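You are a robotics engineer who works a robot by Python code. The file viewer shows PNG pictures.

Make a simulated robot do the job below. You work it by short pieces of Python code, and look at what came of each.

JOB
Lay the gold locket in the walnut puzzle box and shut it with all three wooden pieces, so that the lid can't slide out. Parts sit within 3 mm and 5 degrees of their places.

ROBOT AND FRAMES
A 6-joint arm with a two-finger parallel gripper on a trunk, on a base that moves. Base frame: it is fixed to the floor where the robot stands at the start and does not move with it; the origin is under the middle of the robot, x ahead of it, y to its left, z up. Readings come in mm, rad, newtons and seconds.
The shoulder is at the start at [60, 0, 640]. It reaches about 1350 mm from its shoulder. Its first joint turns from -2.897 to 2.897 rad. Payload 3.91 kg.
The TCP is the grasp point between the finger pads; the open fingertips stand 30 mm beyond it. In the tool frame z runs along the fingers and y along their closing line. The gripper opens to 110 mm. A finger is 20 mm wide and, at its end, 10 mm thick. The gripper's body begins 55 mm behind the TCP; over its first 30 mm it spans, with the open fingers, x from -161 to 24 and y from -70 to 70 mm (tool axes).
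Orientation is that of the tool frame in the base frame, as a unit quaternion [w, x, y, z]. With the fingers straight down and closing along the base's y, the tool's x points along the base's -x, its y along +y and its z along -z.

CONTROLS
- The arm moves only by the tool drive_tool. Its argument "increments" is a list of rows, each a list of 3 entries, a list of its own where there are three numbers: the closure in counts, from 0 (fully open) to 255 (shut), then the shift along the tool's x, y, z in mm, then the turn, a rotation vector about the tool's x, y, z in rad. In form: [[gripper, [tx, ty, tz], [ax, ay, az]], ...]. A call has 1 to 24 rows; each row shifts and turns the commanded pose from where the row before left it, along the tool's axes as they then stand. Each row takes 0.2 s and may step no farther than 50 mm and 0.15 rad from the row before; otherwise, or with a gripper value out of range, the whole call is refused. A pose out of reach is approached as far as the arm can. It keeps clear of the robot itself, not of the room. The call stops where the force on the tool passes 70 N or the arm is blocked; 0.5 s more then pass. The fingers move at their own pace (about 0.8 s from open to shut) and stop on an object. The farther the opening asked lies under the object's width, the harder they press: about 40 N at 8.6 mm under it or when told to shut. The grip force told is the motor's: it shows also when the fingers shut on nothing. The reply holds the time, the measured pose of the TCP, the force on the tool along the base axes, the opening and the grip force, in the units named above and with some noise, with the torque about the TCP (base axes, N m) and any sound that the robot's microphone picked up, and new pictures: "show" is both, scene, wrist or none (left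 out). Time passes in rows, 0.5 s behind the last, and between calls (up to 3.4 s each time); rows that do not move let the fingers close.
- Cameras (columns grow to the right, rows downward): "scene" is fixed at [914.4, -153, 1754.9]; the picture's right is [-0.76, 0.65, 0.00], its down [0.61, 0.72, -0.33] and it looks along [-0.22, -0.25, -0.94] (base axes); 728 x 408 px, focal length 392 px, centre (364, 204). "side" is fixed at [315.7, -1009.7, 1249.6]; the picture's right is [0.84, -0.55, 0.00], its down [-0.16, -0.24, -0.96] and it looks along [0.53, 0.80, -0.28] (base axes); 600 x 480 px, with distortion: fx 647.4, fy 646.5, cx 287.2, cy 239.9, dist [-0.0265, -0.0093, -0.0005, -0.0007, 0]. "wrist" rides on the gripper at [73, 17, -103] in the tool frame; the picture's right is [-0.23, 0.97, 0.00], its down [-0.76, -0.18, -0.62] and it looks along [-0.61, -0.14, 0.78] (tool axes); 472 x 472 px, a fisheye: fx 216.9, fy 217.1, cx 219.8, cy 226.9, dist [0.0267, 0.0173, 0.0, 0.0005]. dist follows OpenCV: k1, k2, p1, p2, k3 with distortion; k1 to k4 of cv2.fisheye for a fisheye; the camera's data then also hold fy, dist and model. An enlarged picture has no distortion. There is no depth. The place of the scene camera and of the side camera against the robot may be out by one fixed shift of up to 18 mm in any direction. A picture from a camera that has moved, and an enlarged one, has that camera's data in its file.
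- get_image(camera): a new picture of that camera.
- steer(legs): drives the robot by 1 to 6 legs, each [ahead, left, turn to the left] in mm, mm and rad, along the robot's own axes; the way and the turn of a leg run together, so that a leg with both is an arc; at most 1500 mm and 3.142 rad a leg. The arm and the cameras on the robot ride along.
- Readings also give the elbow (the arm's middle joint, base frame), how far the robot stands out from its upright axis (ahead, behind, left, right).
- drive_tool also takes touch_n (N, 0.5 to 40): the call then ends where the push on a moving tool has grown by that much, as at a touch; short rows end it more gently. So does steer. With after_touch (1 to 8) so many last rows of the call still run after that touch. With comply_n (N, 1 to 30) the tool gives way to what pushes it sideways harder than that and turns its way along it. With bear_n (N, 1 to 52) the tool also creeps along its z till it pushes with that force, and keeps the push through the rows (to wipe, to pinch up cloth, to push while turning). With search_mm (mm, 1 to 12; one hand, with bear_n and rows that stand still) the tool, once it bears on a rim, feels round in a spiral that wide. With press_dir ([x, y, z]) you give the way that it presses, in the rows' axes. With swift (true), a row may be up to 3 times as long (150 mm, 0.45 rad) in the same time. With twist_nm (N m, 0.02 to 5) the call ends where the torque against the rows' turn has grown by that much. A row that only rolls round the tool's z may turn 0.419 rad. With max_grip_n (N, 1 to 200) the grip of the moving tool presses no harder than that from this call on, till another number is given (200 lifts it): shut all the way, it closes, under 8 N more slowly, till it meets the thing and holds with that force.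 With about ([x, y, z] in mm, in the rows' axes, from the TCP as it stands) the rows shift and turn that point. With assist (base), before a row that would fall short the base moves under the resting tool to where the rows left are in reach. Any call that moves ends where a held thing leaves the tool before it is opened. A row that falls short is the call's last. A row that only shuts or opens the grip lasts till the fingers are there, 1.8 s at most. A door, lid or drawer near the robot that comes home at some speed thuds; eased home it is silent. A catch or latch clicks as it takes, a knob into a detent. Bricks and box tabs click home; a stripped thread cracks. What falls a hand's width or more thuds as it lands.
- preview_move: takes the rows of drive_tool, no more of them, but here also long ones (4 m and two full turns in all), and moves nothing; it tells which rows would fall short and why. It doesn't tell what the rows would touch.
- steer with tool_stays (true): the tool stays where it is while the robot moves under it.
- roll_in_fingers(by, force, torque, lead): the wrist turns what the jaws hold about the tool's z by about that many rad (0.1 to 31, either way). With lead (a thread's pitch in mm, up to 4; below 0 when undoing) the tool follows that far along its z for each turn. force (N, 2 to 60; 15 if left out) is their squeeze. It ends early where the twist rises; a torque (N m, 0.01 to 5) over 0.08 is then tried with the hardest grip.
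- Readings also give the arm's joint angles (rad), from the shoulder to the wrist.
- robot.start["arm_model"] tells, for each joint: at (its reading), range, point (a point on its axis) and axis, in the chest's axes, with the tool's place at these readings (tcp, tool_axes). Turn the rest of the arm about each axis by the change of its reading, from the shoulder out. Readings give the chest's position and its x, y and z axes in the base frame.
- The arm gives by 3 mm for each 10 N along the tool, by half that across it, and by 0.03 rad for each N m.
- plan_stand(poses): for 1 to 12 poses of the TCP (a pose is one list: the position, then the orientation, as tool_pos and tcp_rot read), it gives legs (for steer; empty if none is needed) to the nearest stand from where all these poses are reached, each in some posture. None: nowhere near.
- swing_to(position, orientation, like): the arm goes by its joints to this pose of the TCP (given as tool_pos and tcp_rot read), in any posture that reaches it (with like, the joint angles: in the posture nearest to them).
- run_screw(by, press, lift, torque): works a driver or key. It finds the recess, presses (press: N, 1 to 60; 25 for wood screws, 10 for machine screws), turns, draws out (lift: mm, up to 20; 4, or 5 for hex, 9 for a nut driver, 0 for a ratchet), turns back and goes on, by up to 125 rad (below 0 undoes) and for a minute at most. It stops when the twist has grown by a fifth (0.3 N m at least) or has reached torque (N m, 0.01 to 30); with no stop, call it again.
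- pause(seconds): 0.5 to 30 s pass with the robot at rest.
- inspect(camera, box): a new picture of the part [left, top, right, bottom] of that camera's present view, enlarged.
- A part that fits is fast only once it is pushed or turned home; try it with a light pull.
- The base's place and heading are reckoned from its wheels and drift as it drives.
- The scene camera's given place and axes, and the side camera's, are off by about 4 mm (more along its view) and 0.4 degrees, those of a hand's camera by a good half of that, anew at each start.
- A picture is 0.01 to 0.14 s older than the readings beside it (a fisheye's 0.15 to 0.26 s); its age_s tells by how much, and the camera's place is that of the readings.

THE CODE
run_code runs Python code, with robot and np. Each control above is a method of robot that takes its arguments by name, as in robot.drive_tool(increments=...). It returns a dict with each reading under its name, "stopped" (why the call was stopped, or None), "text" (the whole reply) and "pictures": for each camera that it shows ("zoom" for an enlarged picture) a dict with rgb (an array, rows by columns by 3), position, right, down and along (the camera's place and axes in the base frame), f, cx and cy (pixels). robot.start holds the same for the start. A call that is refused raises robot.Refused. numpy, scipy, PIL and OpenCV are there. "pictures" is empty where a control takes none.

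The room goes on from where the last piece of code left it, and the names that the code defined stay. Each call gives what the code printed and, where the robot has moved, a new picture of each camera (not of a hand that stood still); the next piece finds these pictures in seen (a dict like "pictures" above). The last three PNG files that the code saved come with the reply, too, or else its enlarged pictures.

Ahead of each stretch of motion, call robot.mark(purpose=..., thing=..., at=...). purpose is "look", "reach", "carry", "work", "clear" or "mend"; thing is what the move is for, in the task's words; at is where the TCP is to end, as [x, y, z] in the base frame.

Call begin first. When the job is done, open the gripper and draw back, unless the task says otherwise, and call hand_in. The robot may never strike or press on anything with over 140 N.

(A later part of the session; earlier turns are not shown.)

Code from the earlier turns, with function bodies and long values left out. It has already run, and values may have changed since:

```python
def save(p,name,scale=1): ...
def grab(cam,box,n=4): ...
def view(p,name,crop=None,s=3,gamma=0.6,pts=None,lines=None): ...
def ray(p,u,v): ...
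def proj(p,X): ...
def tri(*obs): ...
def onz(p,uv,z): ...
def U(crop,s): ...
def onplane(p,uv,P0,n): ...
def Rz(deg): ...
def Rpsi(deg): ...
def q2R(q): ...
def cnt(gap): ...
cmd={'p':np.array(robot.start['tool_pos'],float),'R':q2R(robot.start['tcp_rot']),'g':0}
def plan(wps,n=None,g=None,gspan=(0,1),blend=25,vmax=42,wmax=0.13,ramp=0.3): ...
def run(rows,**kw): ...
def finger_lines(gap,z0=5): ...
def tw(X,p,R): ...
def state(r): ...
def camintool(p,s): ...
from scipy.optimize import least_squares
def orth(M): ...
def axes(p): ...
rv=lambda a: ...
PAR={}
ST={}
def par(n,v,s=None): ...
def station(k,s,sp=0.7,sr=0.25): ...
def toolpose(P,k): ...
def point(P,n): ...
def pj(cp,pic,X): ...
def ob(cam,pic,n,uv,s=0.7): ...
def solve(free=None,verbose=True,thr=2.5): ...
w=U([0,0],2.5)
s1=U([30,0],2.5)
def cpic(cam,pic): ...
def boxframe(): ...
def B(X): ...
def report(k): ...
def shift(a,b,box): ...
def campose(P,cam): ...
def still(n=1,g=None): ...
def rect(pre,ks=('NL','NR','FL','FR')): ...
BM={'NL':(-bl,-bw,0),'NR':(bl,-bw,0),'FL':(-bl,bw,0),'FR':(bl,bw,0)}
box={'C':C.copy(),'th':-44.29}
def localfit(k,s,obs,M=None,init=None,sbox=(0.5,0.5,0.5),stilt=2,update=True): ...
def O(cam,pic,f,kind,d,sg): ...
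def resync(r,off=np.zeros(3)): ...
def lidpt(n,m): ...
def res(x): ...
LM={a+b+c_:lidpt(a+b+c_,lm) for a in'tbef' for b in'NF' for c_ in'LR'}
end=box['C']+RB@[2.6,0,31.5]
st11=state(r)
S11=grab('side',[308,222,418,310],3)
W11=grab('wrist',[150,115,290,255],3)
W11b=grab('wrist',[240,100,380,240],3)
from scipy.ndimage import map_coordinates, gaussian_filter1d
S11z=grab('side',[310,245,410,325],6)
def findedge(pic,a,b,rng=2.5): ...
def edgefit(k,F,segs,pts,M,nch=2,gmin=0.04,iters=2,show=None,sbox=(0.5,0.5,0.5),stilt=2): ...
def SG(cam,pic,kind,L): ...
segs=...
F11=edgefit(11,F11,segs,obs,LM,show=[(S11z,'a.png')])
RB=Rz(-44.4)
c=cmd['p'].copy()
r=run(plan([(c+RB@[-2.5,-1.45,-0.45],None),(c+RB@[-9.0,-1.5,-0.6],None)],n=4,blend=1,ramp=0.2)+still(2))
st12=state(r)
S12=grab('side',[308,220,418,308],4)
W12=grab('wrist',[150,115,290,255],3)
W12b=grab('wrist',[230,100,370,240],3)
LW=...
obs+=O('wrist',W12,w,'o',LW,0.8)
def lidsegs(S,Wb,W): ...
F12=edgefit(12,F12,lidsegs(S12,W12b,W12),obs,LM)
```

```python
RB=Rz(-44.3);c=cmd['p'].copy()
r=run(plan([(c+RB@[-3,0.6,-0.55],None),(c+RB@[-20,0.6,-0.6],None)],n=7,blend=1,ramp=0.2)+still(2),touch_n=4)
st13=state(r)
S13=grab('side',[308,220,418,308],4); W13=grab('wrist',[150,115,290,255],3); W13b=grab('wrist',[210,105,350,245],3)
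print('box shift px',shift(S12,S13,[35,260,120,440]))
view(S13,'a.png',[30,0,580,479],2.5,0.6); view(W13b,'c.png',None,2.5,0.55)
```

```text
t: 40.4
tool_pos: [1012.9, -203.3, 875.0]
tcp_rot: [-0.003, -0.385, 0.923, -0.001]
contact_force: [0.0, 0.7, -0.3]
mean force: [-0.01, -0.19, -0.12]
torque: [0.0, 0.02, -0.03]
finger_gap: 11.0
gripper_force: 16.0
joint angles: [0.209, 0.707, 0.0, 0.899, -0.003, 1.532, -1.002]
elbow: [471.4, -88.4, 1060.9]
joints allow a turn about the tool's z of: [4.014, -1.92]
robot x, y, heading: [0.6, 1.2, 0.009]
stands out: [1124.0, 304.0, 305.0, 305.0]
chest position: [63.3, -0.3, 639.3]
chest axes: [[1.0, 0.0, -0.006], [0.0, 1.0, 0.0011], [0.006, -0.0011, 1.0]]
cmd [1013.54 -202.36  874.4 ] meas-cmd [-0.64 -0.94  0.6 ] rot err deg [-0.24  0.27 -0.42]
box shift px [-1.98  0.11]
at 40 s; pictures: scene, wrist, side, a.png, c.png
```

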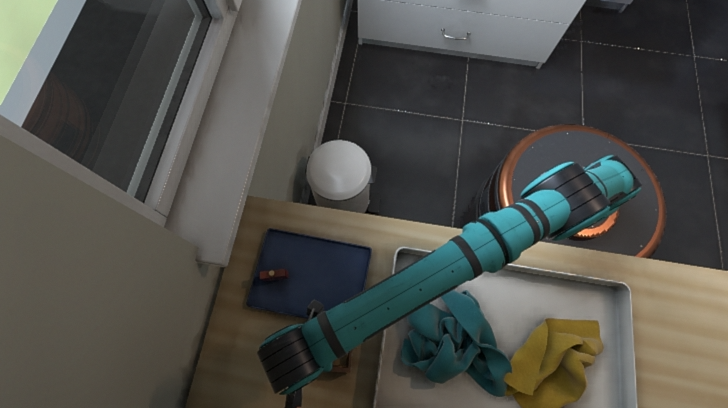

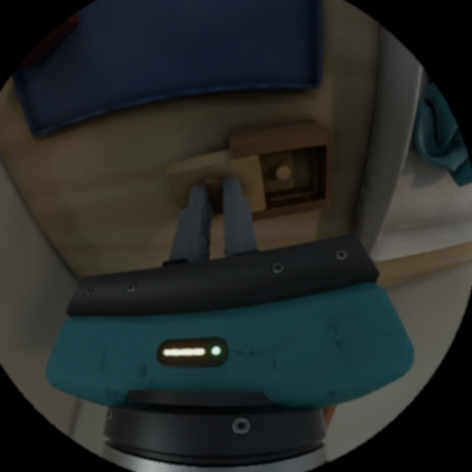

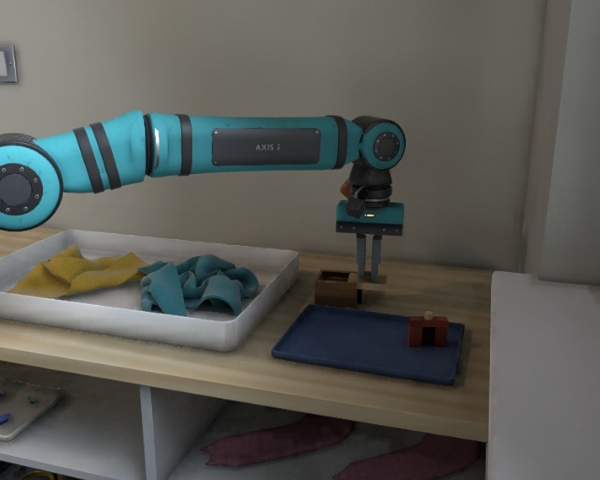

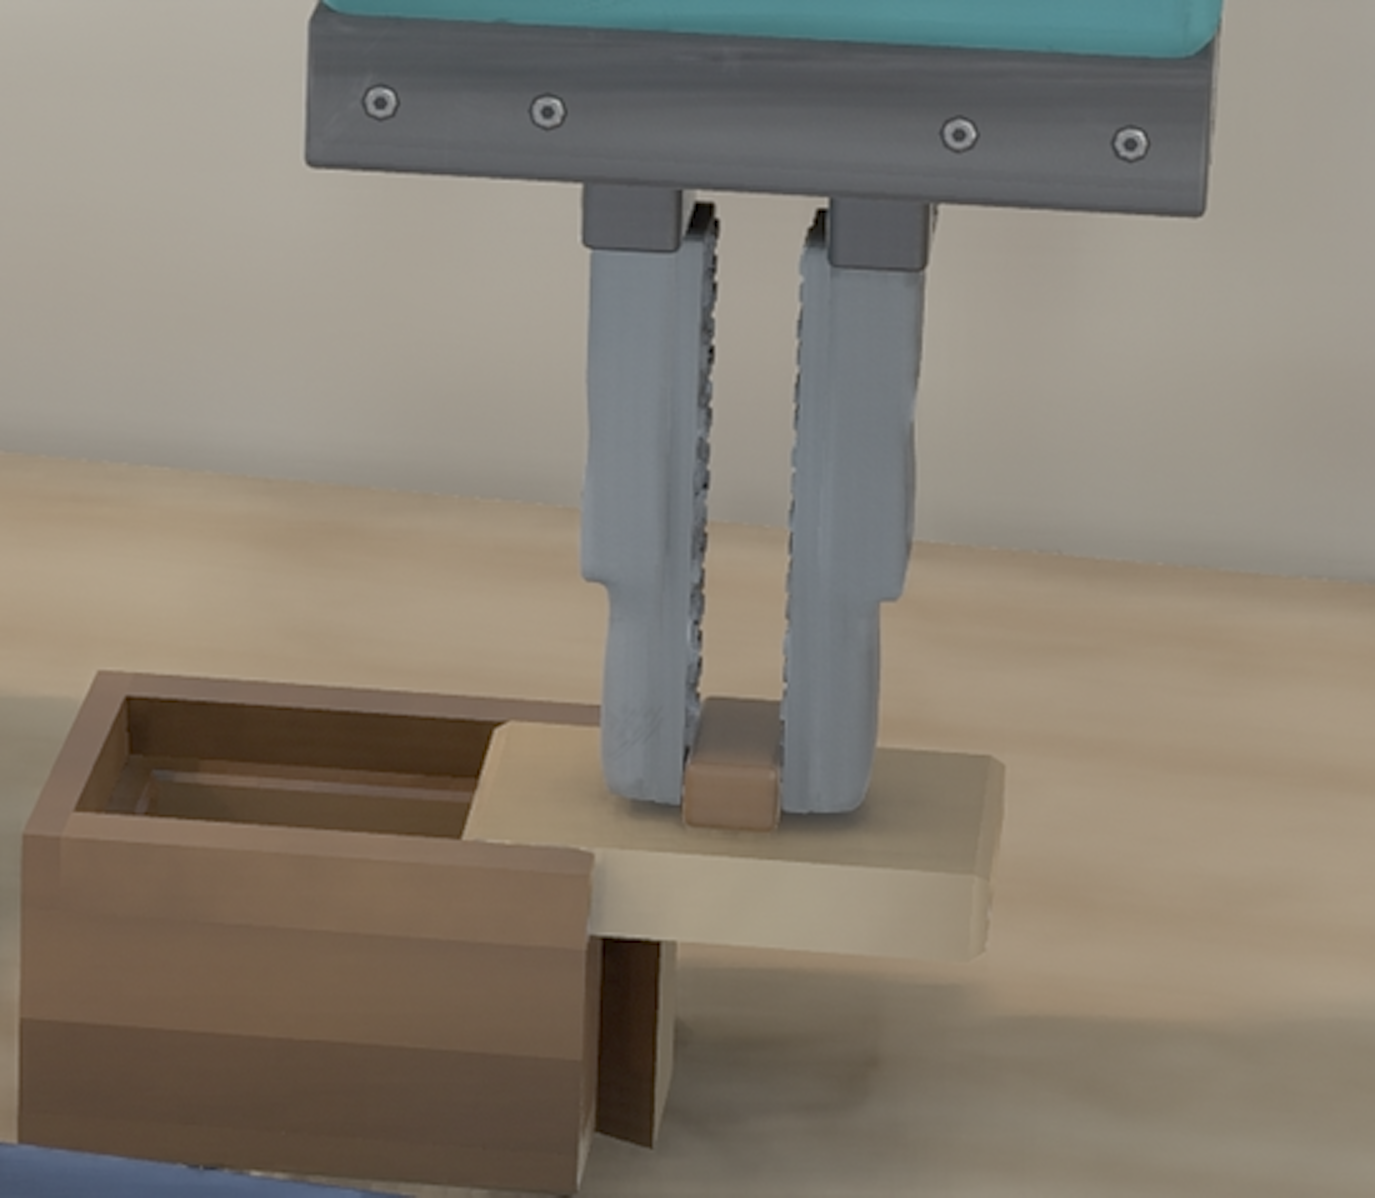

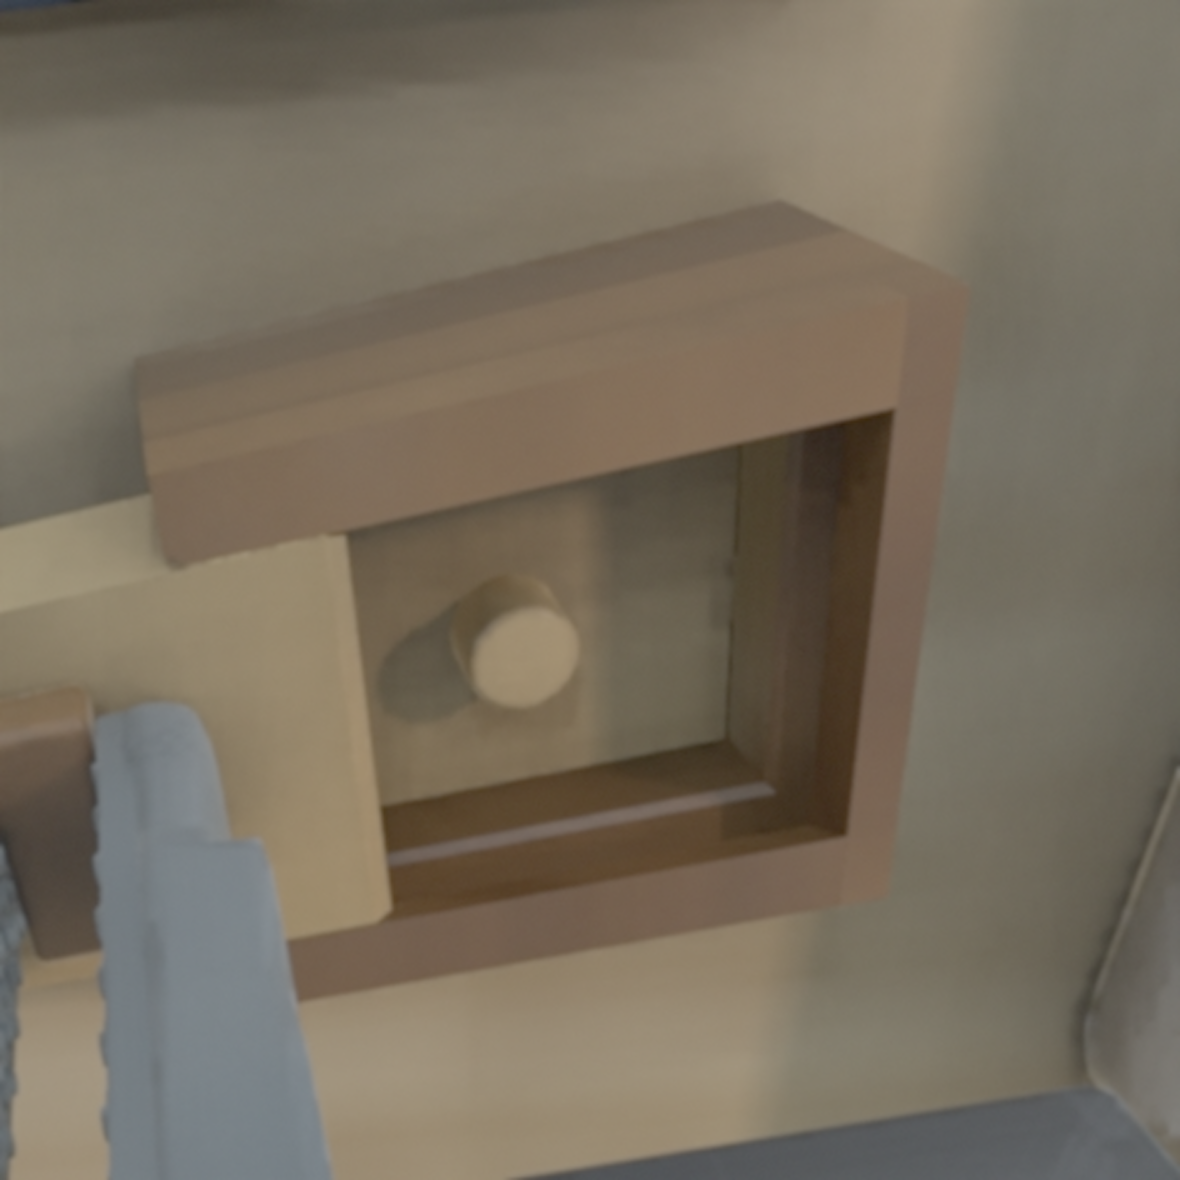

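```python
print(shift(W11,W13,[60,170,200,330]))
obs=O('side',S13,s1,'s',{2:(381,103),1:(548,111.5),-1:(959.5,134),-2:(1131,143.5)},0.4)
obs+=O('side',S13,s1,'b',{'NL':(22,833),'NR':(589,875),'FL':(99,670)},0.6)
obs+=O('side',S13,s1,'o',{'tNR':(977,875),'tFR':(990,755),'bNR':(971,960),'eFR':(1005,765),'tFL':(511,722)},0.9)
obs+=O('wrist',W13b,w,'b',{'NL':(968,286),'FL':(887,898),'iNL':(894,409),'iFL':(846,834),'bNL':(780,199),'bNR':(137,359)},0.8)
obs+=O('wrist',W13,w,'o',{k:LW[k] for k in('bNR','tNR','tFL','eFL','eNR')},0.8)
F13=localfit(13,st13,obs,LM,[51,0,0],sbox=(2,2,2))
segs=SG('side',S13,'b',[('FL','FR',0.05,0.85),('NL','NR'),('iNL','iNR',0.05,0.7),('iFL','iFR',0.05,0.7),('NL','FL'),('NL','bNL')])
segs+=SG('side',S13,'o',[('tNL','tNR',0.3,0.95),('bNL','bNR',0.3,0.95),('tFL','tFR',0.8,0.98),('eNR','eFR'),('eNL','eFL',0.2,0.9)])
segs+=SG('wrist',W13b,'b',[('FL','FR',0.05,0.8),('iNL','iNR',0.05,0.7),('iFL','iFR',0.05,0.7),('NL','FL'),('bNL','bNR'),('iNL','iFL')])
segs+=SG('wrist',W13,'o',[('tNL','tNR',0.3,0.95),('bNL','bNR',0.3,0.95),('tFL','tFR',0.51,0.62),('eNL','eFL'),('eNR','eFR',0.03,0.65)])
F13=edgefit(13,F13,segs,obs,LM,sbox=(2,2,2))
```

```text
[0.14 0.49]
cost 6.4725086381698835 tool d [ 0.24  0.33  0.88 -0.06  0.01  0.1 ] box d [-0.57 -0.07 -0.78] 
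part in box [52.1   0.2   0.09] [0.13 0.25 0.24] rot [-0.26  0.09  0.75] [0.38 0.32 0.22]
tip in box [52.19 -0.49  1.9 ] true-cmd (box axes) [ 0.15 -0.71  1.48] part in tool [-0.7   0.09 31.8 ]
  big edge side o eNR eFR 5.2
  big edge side o eNR eFR 3.0
  big edge wrist b iFL iFR -2.6
edges 44 of 44 cost 26.910409516084606 box [ 976.34 -165.87  843.98] -44.91503891860108 
part in box [52.06  0.32  0.1 ] [0.07 0.14 0.09] rot [-0.13  0.55  0.92] [0.1  0.21 0.18]
tip in box [52.11 -0.13  1.65] true-cmd [ 0.02 -0.28  1.23] part in tool [-0.47  0.04 31.55]
at 40 s; pictures: none, as the robot has not moved
```

```python
RB=Rz(box['th']);c=cmd['p'].copy()
r=run(plan([(c+RB@[-5,-0.25,-0.15],Rz(-0.7)@cmd['R']),(c+RB@[-26,-0.25,-0.2],None)],n=8,blend=1,ramp=0.2)+still(2),touch_n=5)
st14=state(r)
S14=grab('side',[308,220,418,308],4); W14=grab('wrist',[150,115,290,255],3); W14b=grab('wrist',[185,105,325,245],3)
print('box shift px',shift(S13,S14,[35,260,120,440]))
view(S14,'a.png',[30,0,580,479],2.5,0.6); view(W14b,'c.png',None,2.5,0.55)
```

```text
t: 42.6
tool_pos: [993.9, -183.9, 876.9]
tcp_rot: [-0.002, -0.382, 0.924, -0.001]
contact_force: [0.4, 0.2, 1.3]
mean force: [0.87, 0.12, 1.21]
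torque: [-0.03, -0.03, -0.01]
finger_gap: 11.0
gripper_force: 15.9
joint angles: [0.194, 0.654, 0.0, 0.99, -0.003, 1.494, -0.977]
elbow: [451.1, -77.6, 1082.3]
joints allow a turn about the tool's z of: [3.84, -1.92]
robot x, y, heading: [0.6, 1.2, 0.009]
stands out: [1106.0, 304.0, 305.0, 305.0]
chest position: [63.1, -0.2, 639.3]
chest axes: [[1.0, 0.0, -0.0058], [0.0, 1.0, 0.001], [0.0058, -0.001, 1.0]]
cmd [ 994.95 -184.18  874.2 ] meas-cmd [-1.05  0.28  2.7 ] rot err deg [-0.19  0.17 -0.08]
box shift px [-13.67  -0.98]
at 43 s; pictures: scene, wrist, side, a.png, c.png
```

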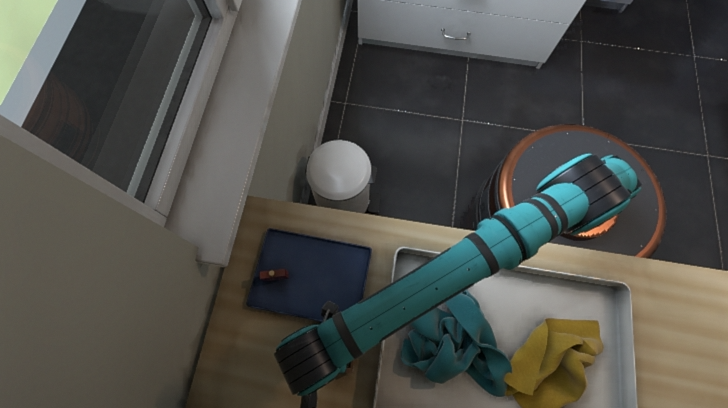

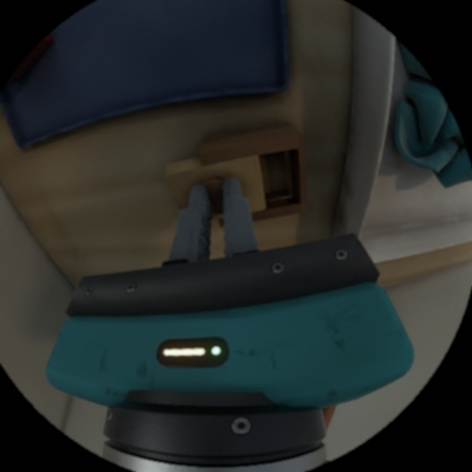

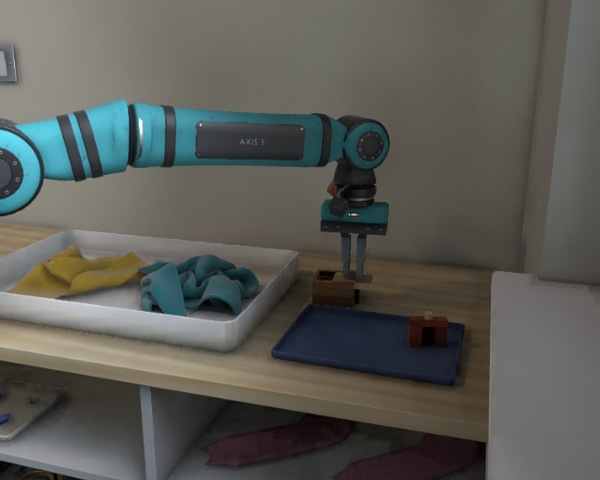

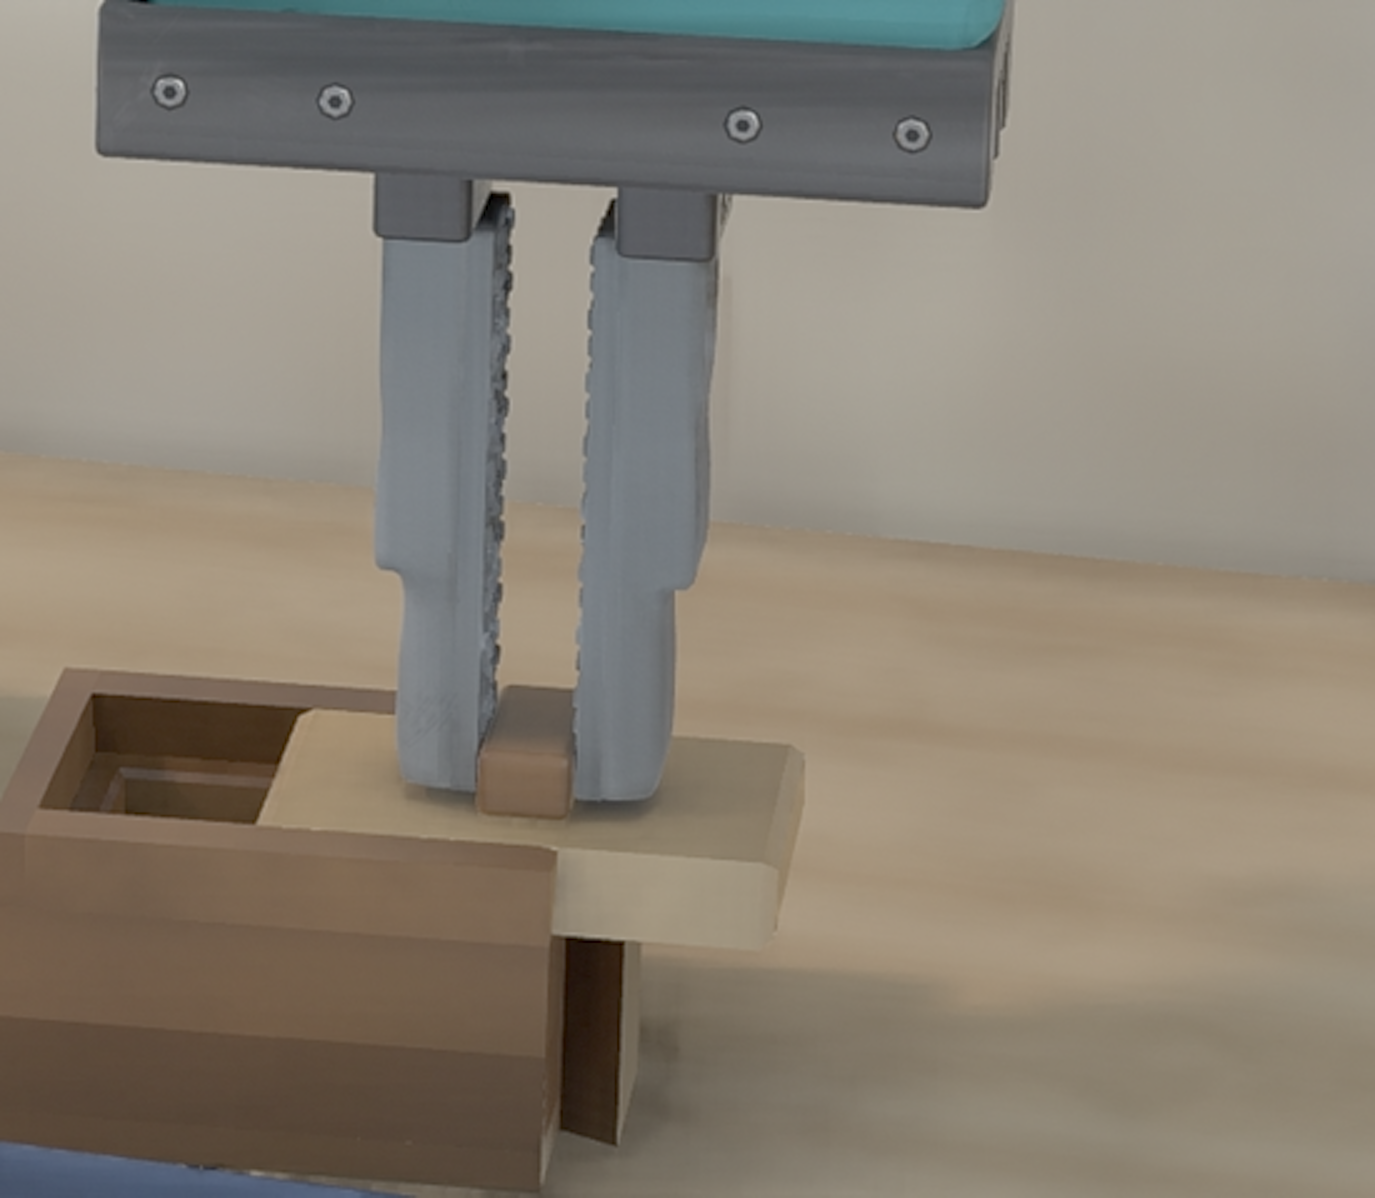

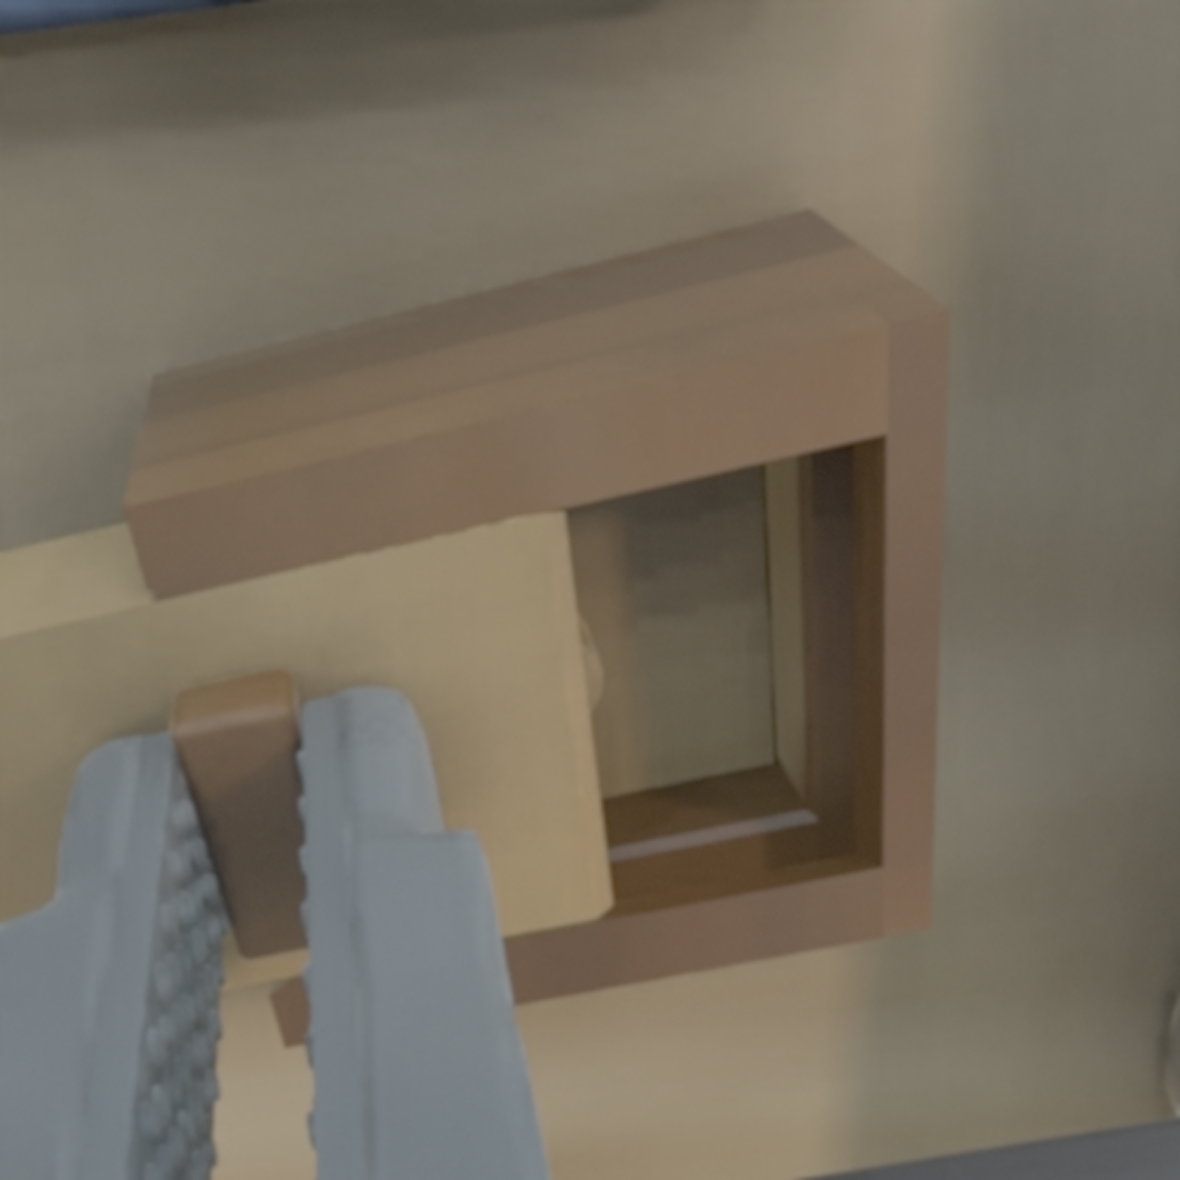

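```python
obs=O('side',S14,s1,'s',{2:(170,92),1:(335.5,101),-1:(743,124.5),-2:(912.5,134.5)},0.4)
obs+=O('side',S14,s1,'b',{'NR':(553,873),'FL':(65,668),'iFL':(92,694)},0.6)
obs+=O('side',S14,s1,'o',{'tNR':(765,862),'tFR':(790,744),'eFR':(805,754),'tFL':(314,710)},0.9)
obs+=O('wrist',W14b,w,'b',{'NL':(950,309),'FL':(932,927),'iNL':(886,434),'iFL':(882,866),'bNL':(810,209),'bNR':(154,375),'NR':(124,508),'FR':(285,1047)},0.8)
obs+=O('wrist',W14,w,'o',{k:LW[k] for k in('bNR','tNR','tFL','eFL','eNR')},0.8)
F14=localfit(14,st14,obs,LM,[30,0,0],sbox=(5,5,2))
RB=Rz(box['th']);c=cmd['p'].copy()
r=run(still(1,cnt(15)))
todo=F14['pos'][0]-2.55+(r['finger_gap']-11.6)/2;print('todo',todo)
r=run(plan([(c+RB@[-(todo-0.5),0,0],None)],n=9,ramp=0.25)+still(2),touch_n=5)
st15=state(r)
S15=grab('side',[290,222,390,302],4); W15=grab('wrist',[150,115,290,255],3);S15c=grab('side',[308,220,418,308],4)
print('box shift px',shift(S14,S15c,[25,255,80,330]))
view(S15,'a.png',[30,0,580,479],2.5,0.6); view(W15,'c.png',None,2.5,0.55)
```

```text
cost 7.727197862181381 tool d [ 0.44 -0.9  -1.22 -0.16  0.13 -0.04] box d [-3.34  3.16 -0.03] 
part in box [30.64 -0.13 -0.11] [0.12 0.18 0.24] rot [-0.13  0.04  0.31] [0.43 0.32 0.22]
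tip in box [30.74 -0.8   1.71] true-cmd (box axes) [ 0.01 -0.87  1.48] part in tool [-0.69  0.11 31.81]
t: 43.2
tool_pos: [994.6, -184.6, 875.4]
tcp_rot: [-0.002, -0.382, 0.924, 0.0]
contact_force: [0.3, 0.5, -0.5]
mean force: [0.01, -0.39, 0.47]
torque: [0.02, 0.05, 0.06]
finger_gap: 15.1
gripper_force: 0.1
joint angles: [0.194, 0.656, 0.0, 0.99, -0.003, 1.494, -0.979]
elbow: [451.3, -75.4, 1080.4]
joints allow a turn about the tool's z of: [3.84, -1.92]
robot x, y, heading: [0.6, 1.2, 0.009]
stands out: [1106.0, 304.0, 305.0, 305.0]
chest position: [63.1, -0.2, 639.3]
chest axes: [[1.0, 0.0, -0.0059], [0.0, 1.0, 0.001], [0.0059, -0.001, 1.0]]
cmd [ 994.95 -184.18  874.2 ] meas-cmd [-0.35 -0.42  1.2 ] rot err deg [-0.09  0.21 -0.08]
todo 29.83715524337848
t: 45.6
tool_pos: [973.5, -163.2, 876.3]
tcp_rot: [-0.002, -0.382, 0.924, 0.0]
contact_force: [0.0, -1.5, 0.0]
mean force: [-0.29, 0.04, 0.23]
torque: [-0.01, -0.05, 0.06]
finger_gap: 15.2
gripper_force: 0.7
joint angles: [0.176, 0.602, 0.0, 1.08, -0.003, 1.457, -0.96]
elbow: [426.9, -66.7, 1102.9]
joints allow a turn about the tool's z of: [3.84, -1.92]
robot x, y, heading: [0.6, 1.2, 0.009]
stands out: [1085.0, 304.0, 305.0, 305.0]
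chest position: [63.0, -0.1, 639.3]
chest axes: [[1.0, 0.0, -0.0057], [0.0, 1.0, 0.0009], [0.0057, -0.0009, 1.0]]
cmd [ 974.18 -163.45  874.2 ] meas-cmd [-0.68  0.25  2.1 ] rot err deg [-0.09  0.21 -0.08]
box shift px [-19.22  -4.6 ]
at 46 s; pictures: scene, wrist, side, a.png, c.png
```

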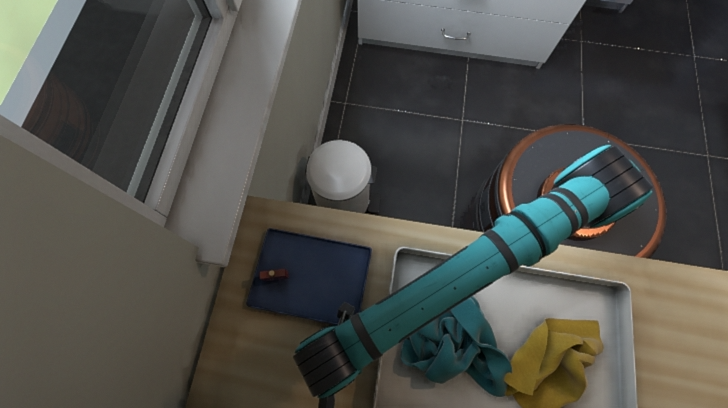

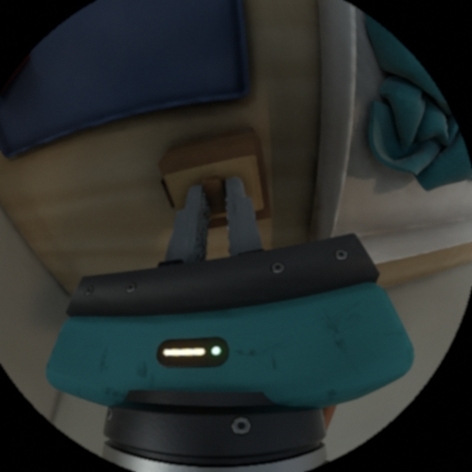

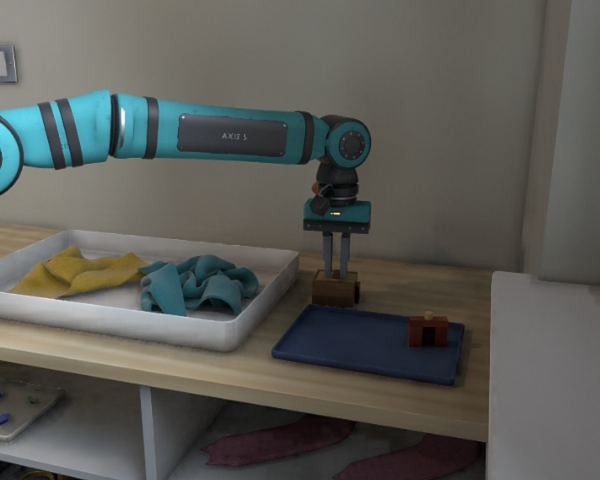

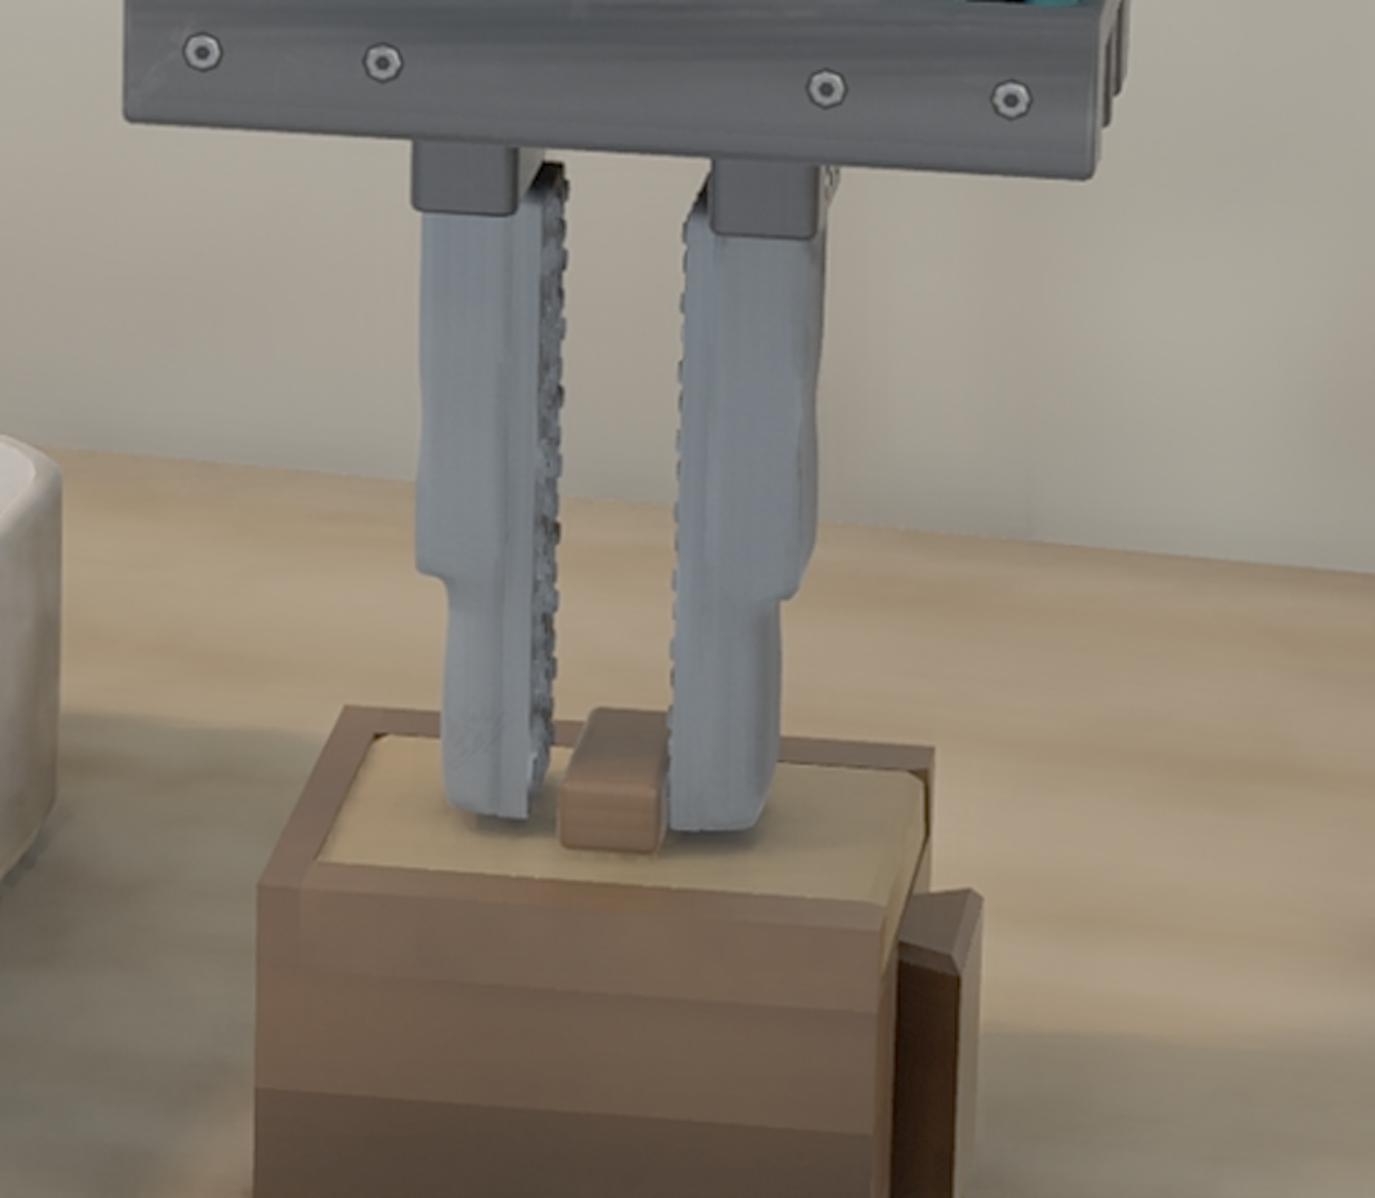

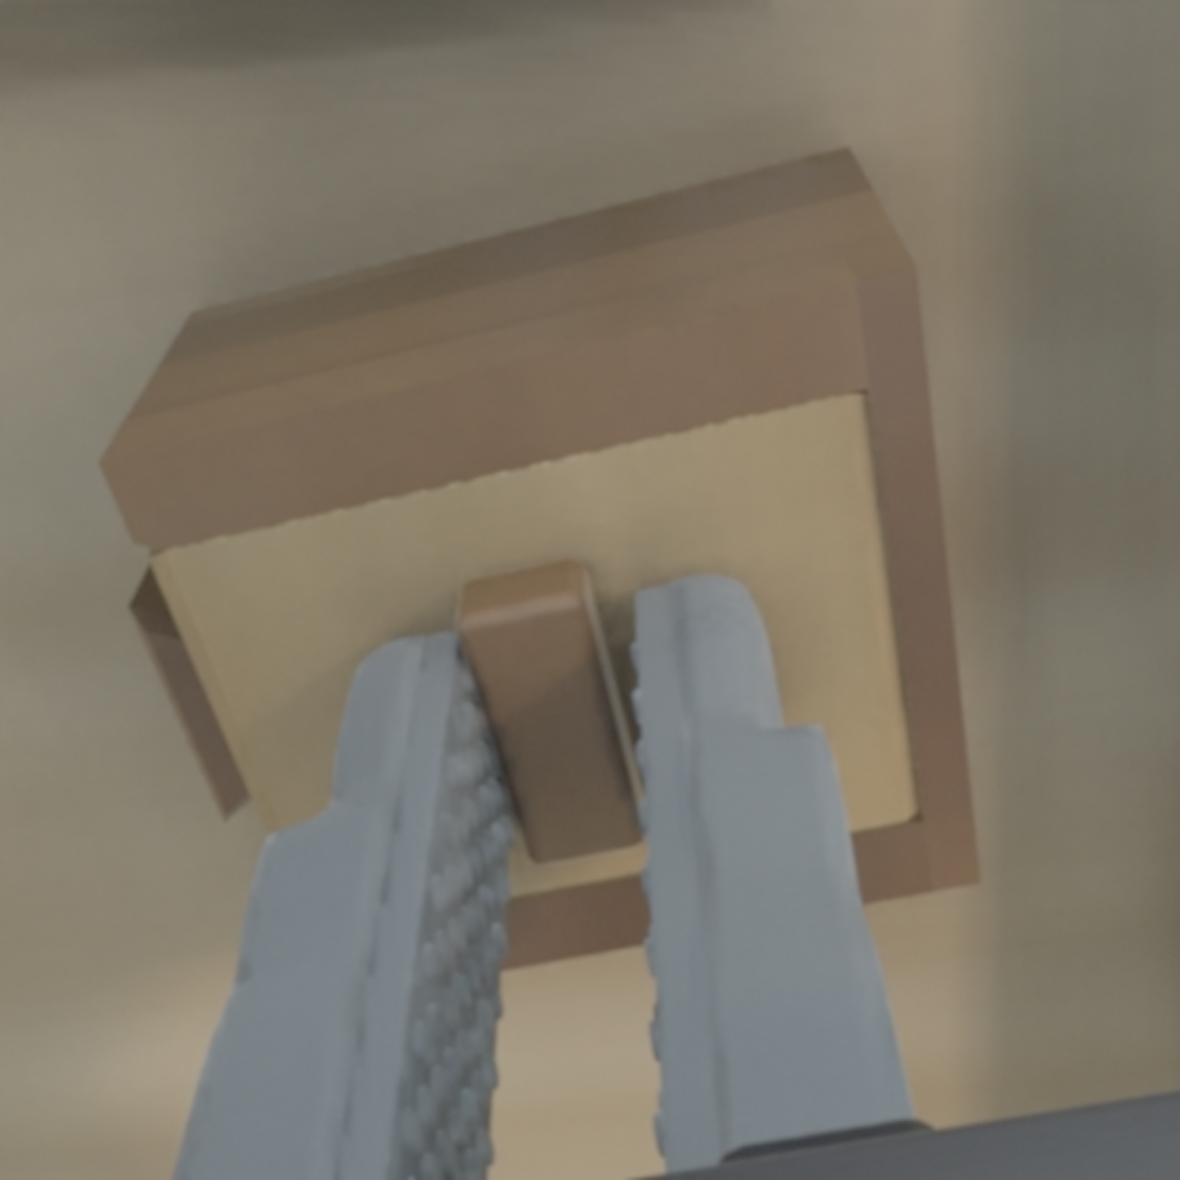

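```python
obs=O('side',S15,s1,'s',{2:(202.5,51.5),1:(382.5,62.5),-1:(826.5,89),-2:(1011.5,100)},0.4)
obs+=O('side',S15,s1,'b',{'NL':(258,884),'NR':(878,930),'FL':(344,705),'FR':(935,747),'iFL':(374,733)},0.6)
obs+=O('side',S15,s1,'o',{'tFR':(909,771),'eFR':(924,783),'tFL':(389,735)},0.9)
obs+=O('wrist',W15,w,'b',{'NL':(917,265),'FL':(980,882),'iNL':(867,390),'iFL':(920,818),'bNL':(849,147),'bNR':(192,313),'NR':(99,463),'tenN':(128,605),'tenF':(226,821)},0.8)
obs+=O('wrist',W15,w,'o',{'eNR':(149,557),'tNR':(165,549),'tFL':(902,821)},0.8)
F15=localfit(15,st15,obs,LM,[3,0,0],sbox=(5,5,2))
Wa=grab('wrist',[140,140,218,218],4);Wb=grab('wrist',[220,145,298,223],4)
view(Wa,'a.png',[60,60,360,440],3,0.55);view(Wb,'b.png',[100,20,400,472],2.5,0.55);view(S15,'c.png',[340,280,440,420],8,0.55)
```

```text
cost 4.989562131588555 tool d [-0.08  0.18 -0.33 -0.1   0.22 -0.04] box d [-0.16  0.31 -0.13] 
part in box [ 2.34 -0.18  0.01] [0.28 0.25 0.68] rot [ 0.01 -0.15 -0.29] [1.59 0.42 0.67]
tip in box [ 0.76 -0.25  2.  ] true-cmd (box axes) [-0.85 -0.23  1.77] part in tool [-0.09 -1.58 31.98]
at 46 s; pictures: a.png, b.png, c.png
```

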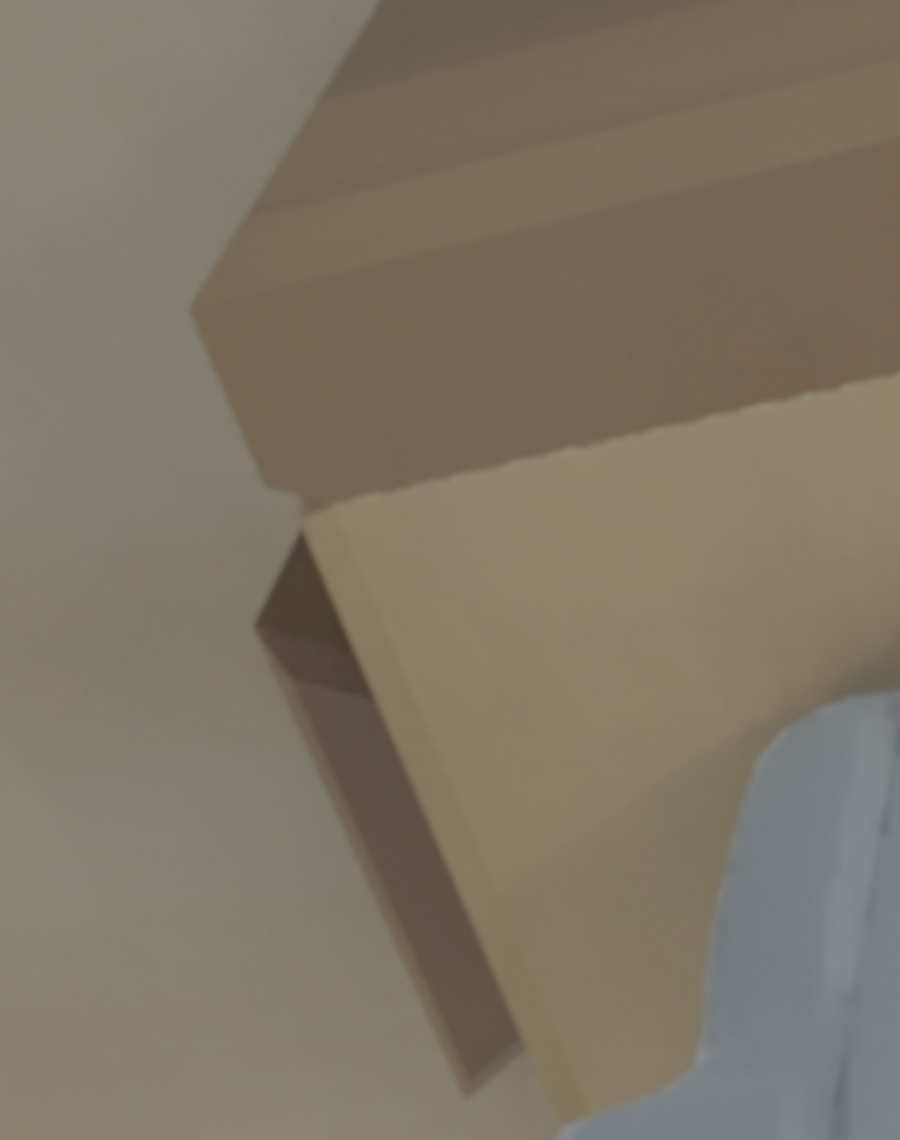

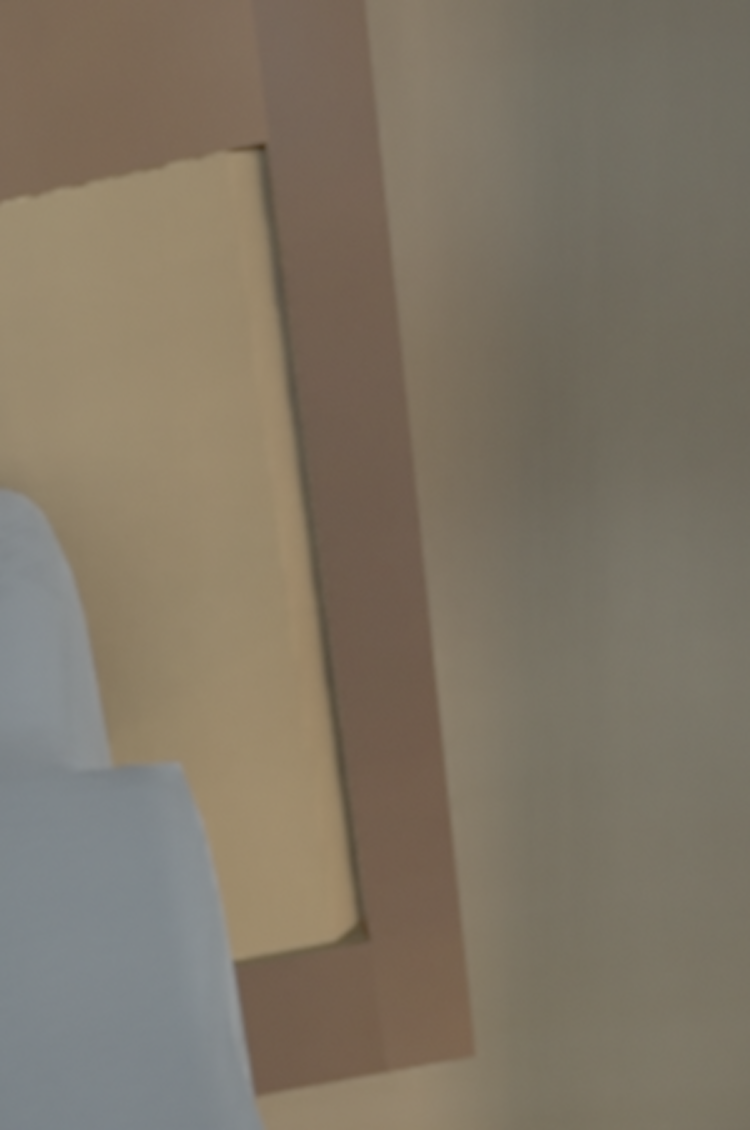

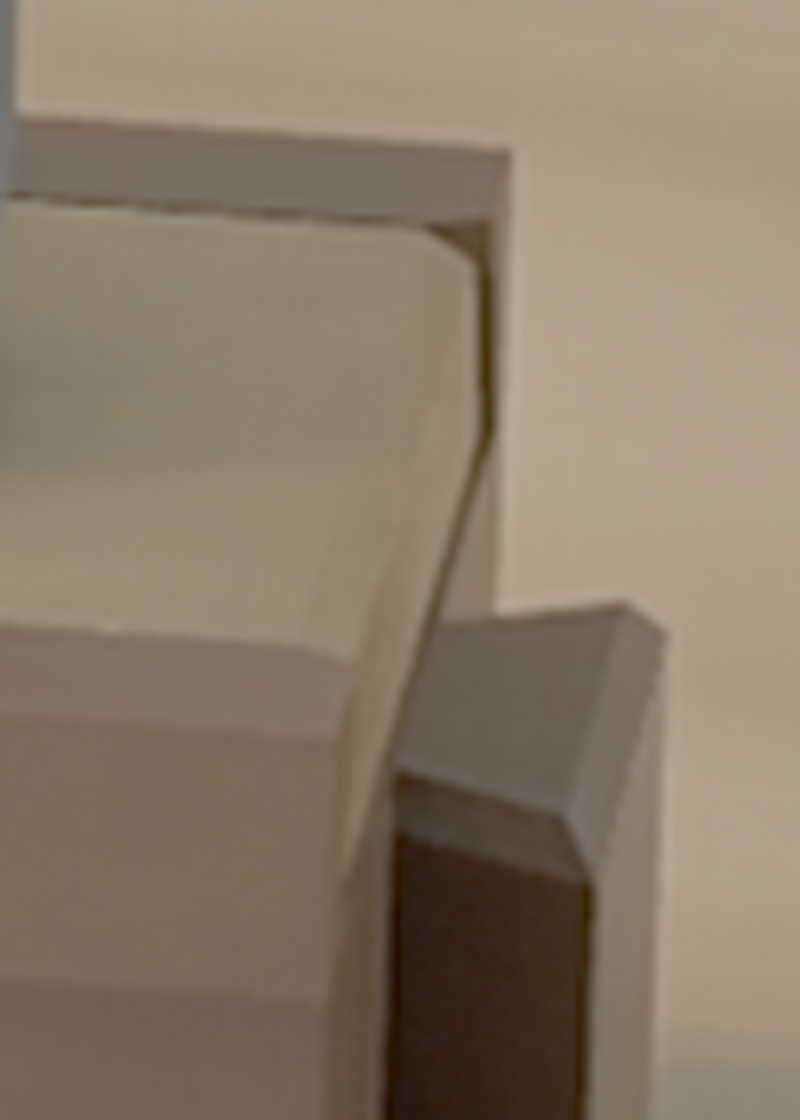

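```python
RB=Rz(box['th']);c=cmd['p'].copy();kc,ka,kb,kl,kw=rect('k_');print(kc,ka,kb,box)
robot.mark(purpose='reach',thing='red wooden key',at=[float(kc[0]),float(kc[1]),879])
rows=plan([(c+RB@[1.3,0,1],None),(c+RB@[1.3,0,42],None),((kc[0]+0.5,kc[1],920),Rpsi(56.25)),((kc[0]+0.5,kc[1]-0.3,893),None)],g=cnt(24),gspan=(0,0.05),blend=25,n=13)
rows+=still(2,rows[-1][0])
r=run(rows)
st16=state(r)
S16=grab('side',[372,240,512,352],3); W16=grab('wrist',[150,115,290,255],3);Bt4=grab('scene',[290,325,380,390]);Bs4=grab('side',[295,250,395,330])
view(S16,'a.png',[30,0,580,479],2.5,0.6); view(W16,'b.png',None,2.5,0.55);view(Bt4,'c.png',[210,60,510,320],4)
```

```text
[ 972.04 -390.11  847.35] -33.75367421419616 -34.17906751960431 {'C': array([ 972.83, -162.4 ,  843.98]), 'th': np.float64(-45.07692251695621)}
t: 48.7
tool_pos: [972.6, -389.2, 894.9]
tcp_rot: [-0.002, -0.47, 0.883, 0.002]
contact_force: [-0.3, 0.4, 0.9]
mean force: [0.2, 0.38, -0.32]
torque: [-0.01, 0.04, 0.01]
finger_gap: 24.0
gripper_force: 0.0
joint angles: [0.403, 0.759, 0.0, 0.77, 0.0, 1.611, -1.384]
elbow: [466.4, -175.1, 1040.4]
joints allow a turn about the tool's z of: [4.363, -1.571]
robot x, y, heading: [0.6, 1.2, 0.009]
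stands out: [1068.0, 304.0, 305.0, 465.0]
chest position: [63.1, -0.9, 639.3]
chest axes: [[1.0, -0.0001, -0.0059], [0.0001, 1.0, 0.0021], [0.0059, -0.0021, 1.0]]
cmd [ 972.54 -390.41  893.  ] meas-cmd [0.06 1.21 1.9 ] rot err deg [ 0.09  0.31 -0.2 ]
at 49 s; pictures: scene, wrist, side, a.png, b.png, c.png
```

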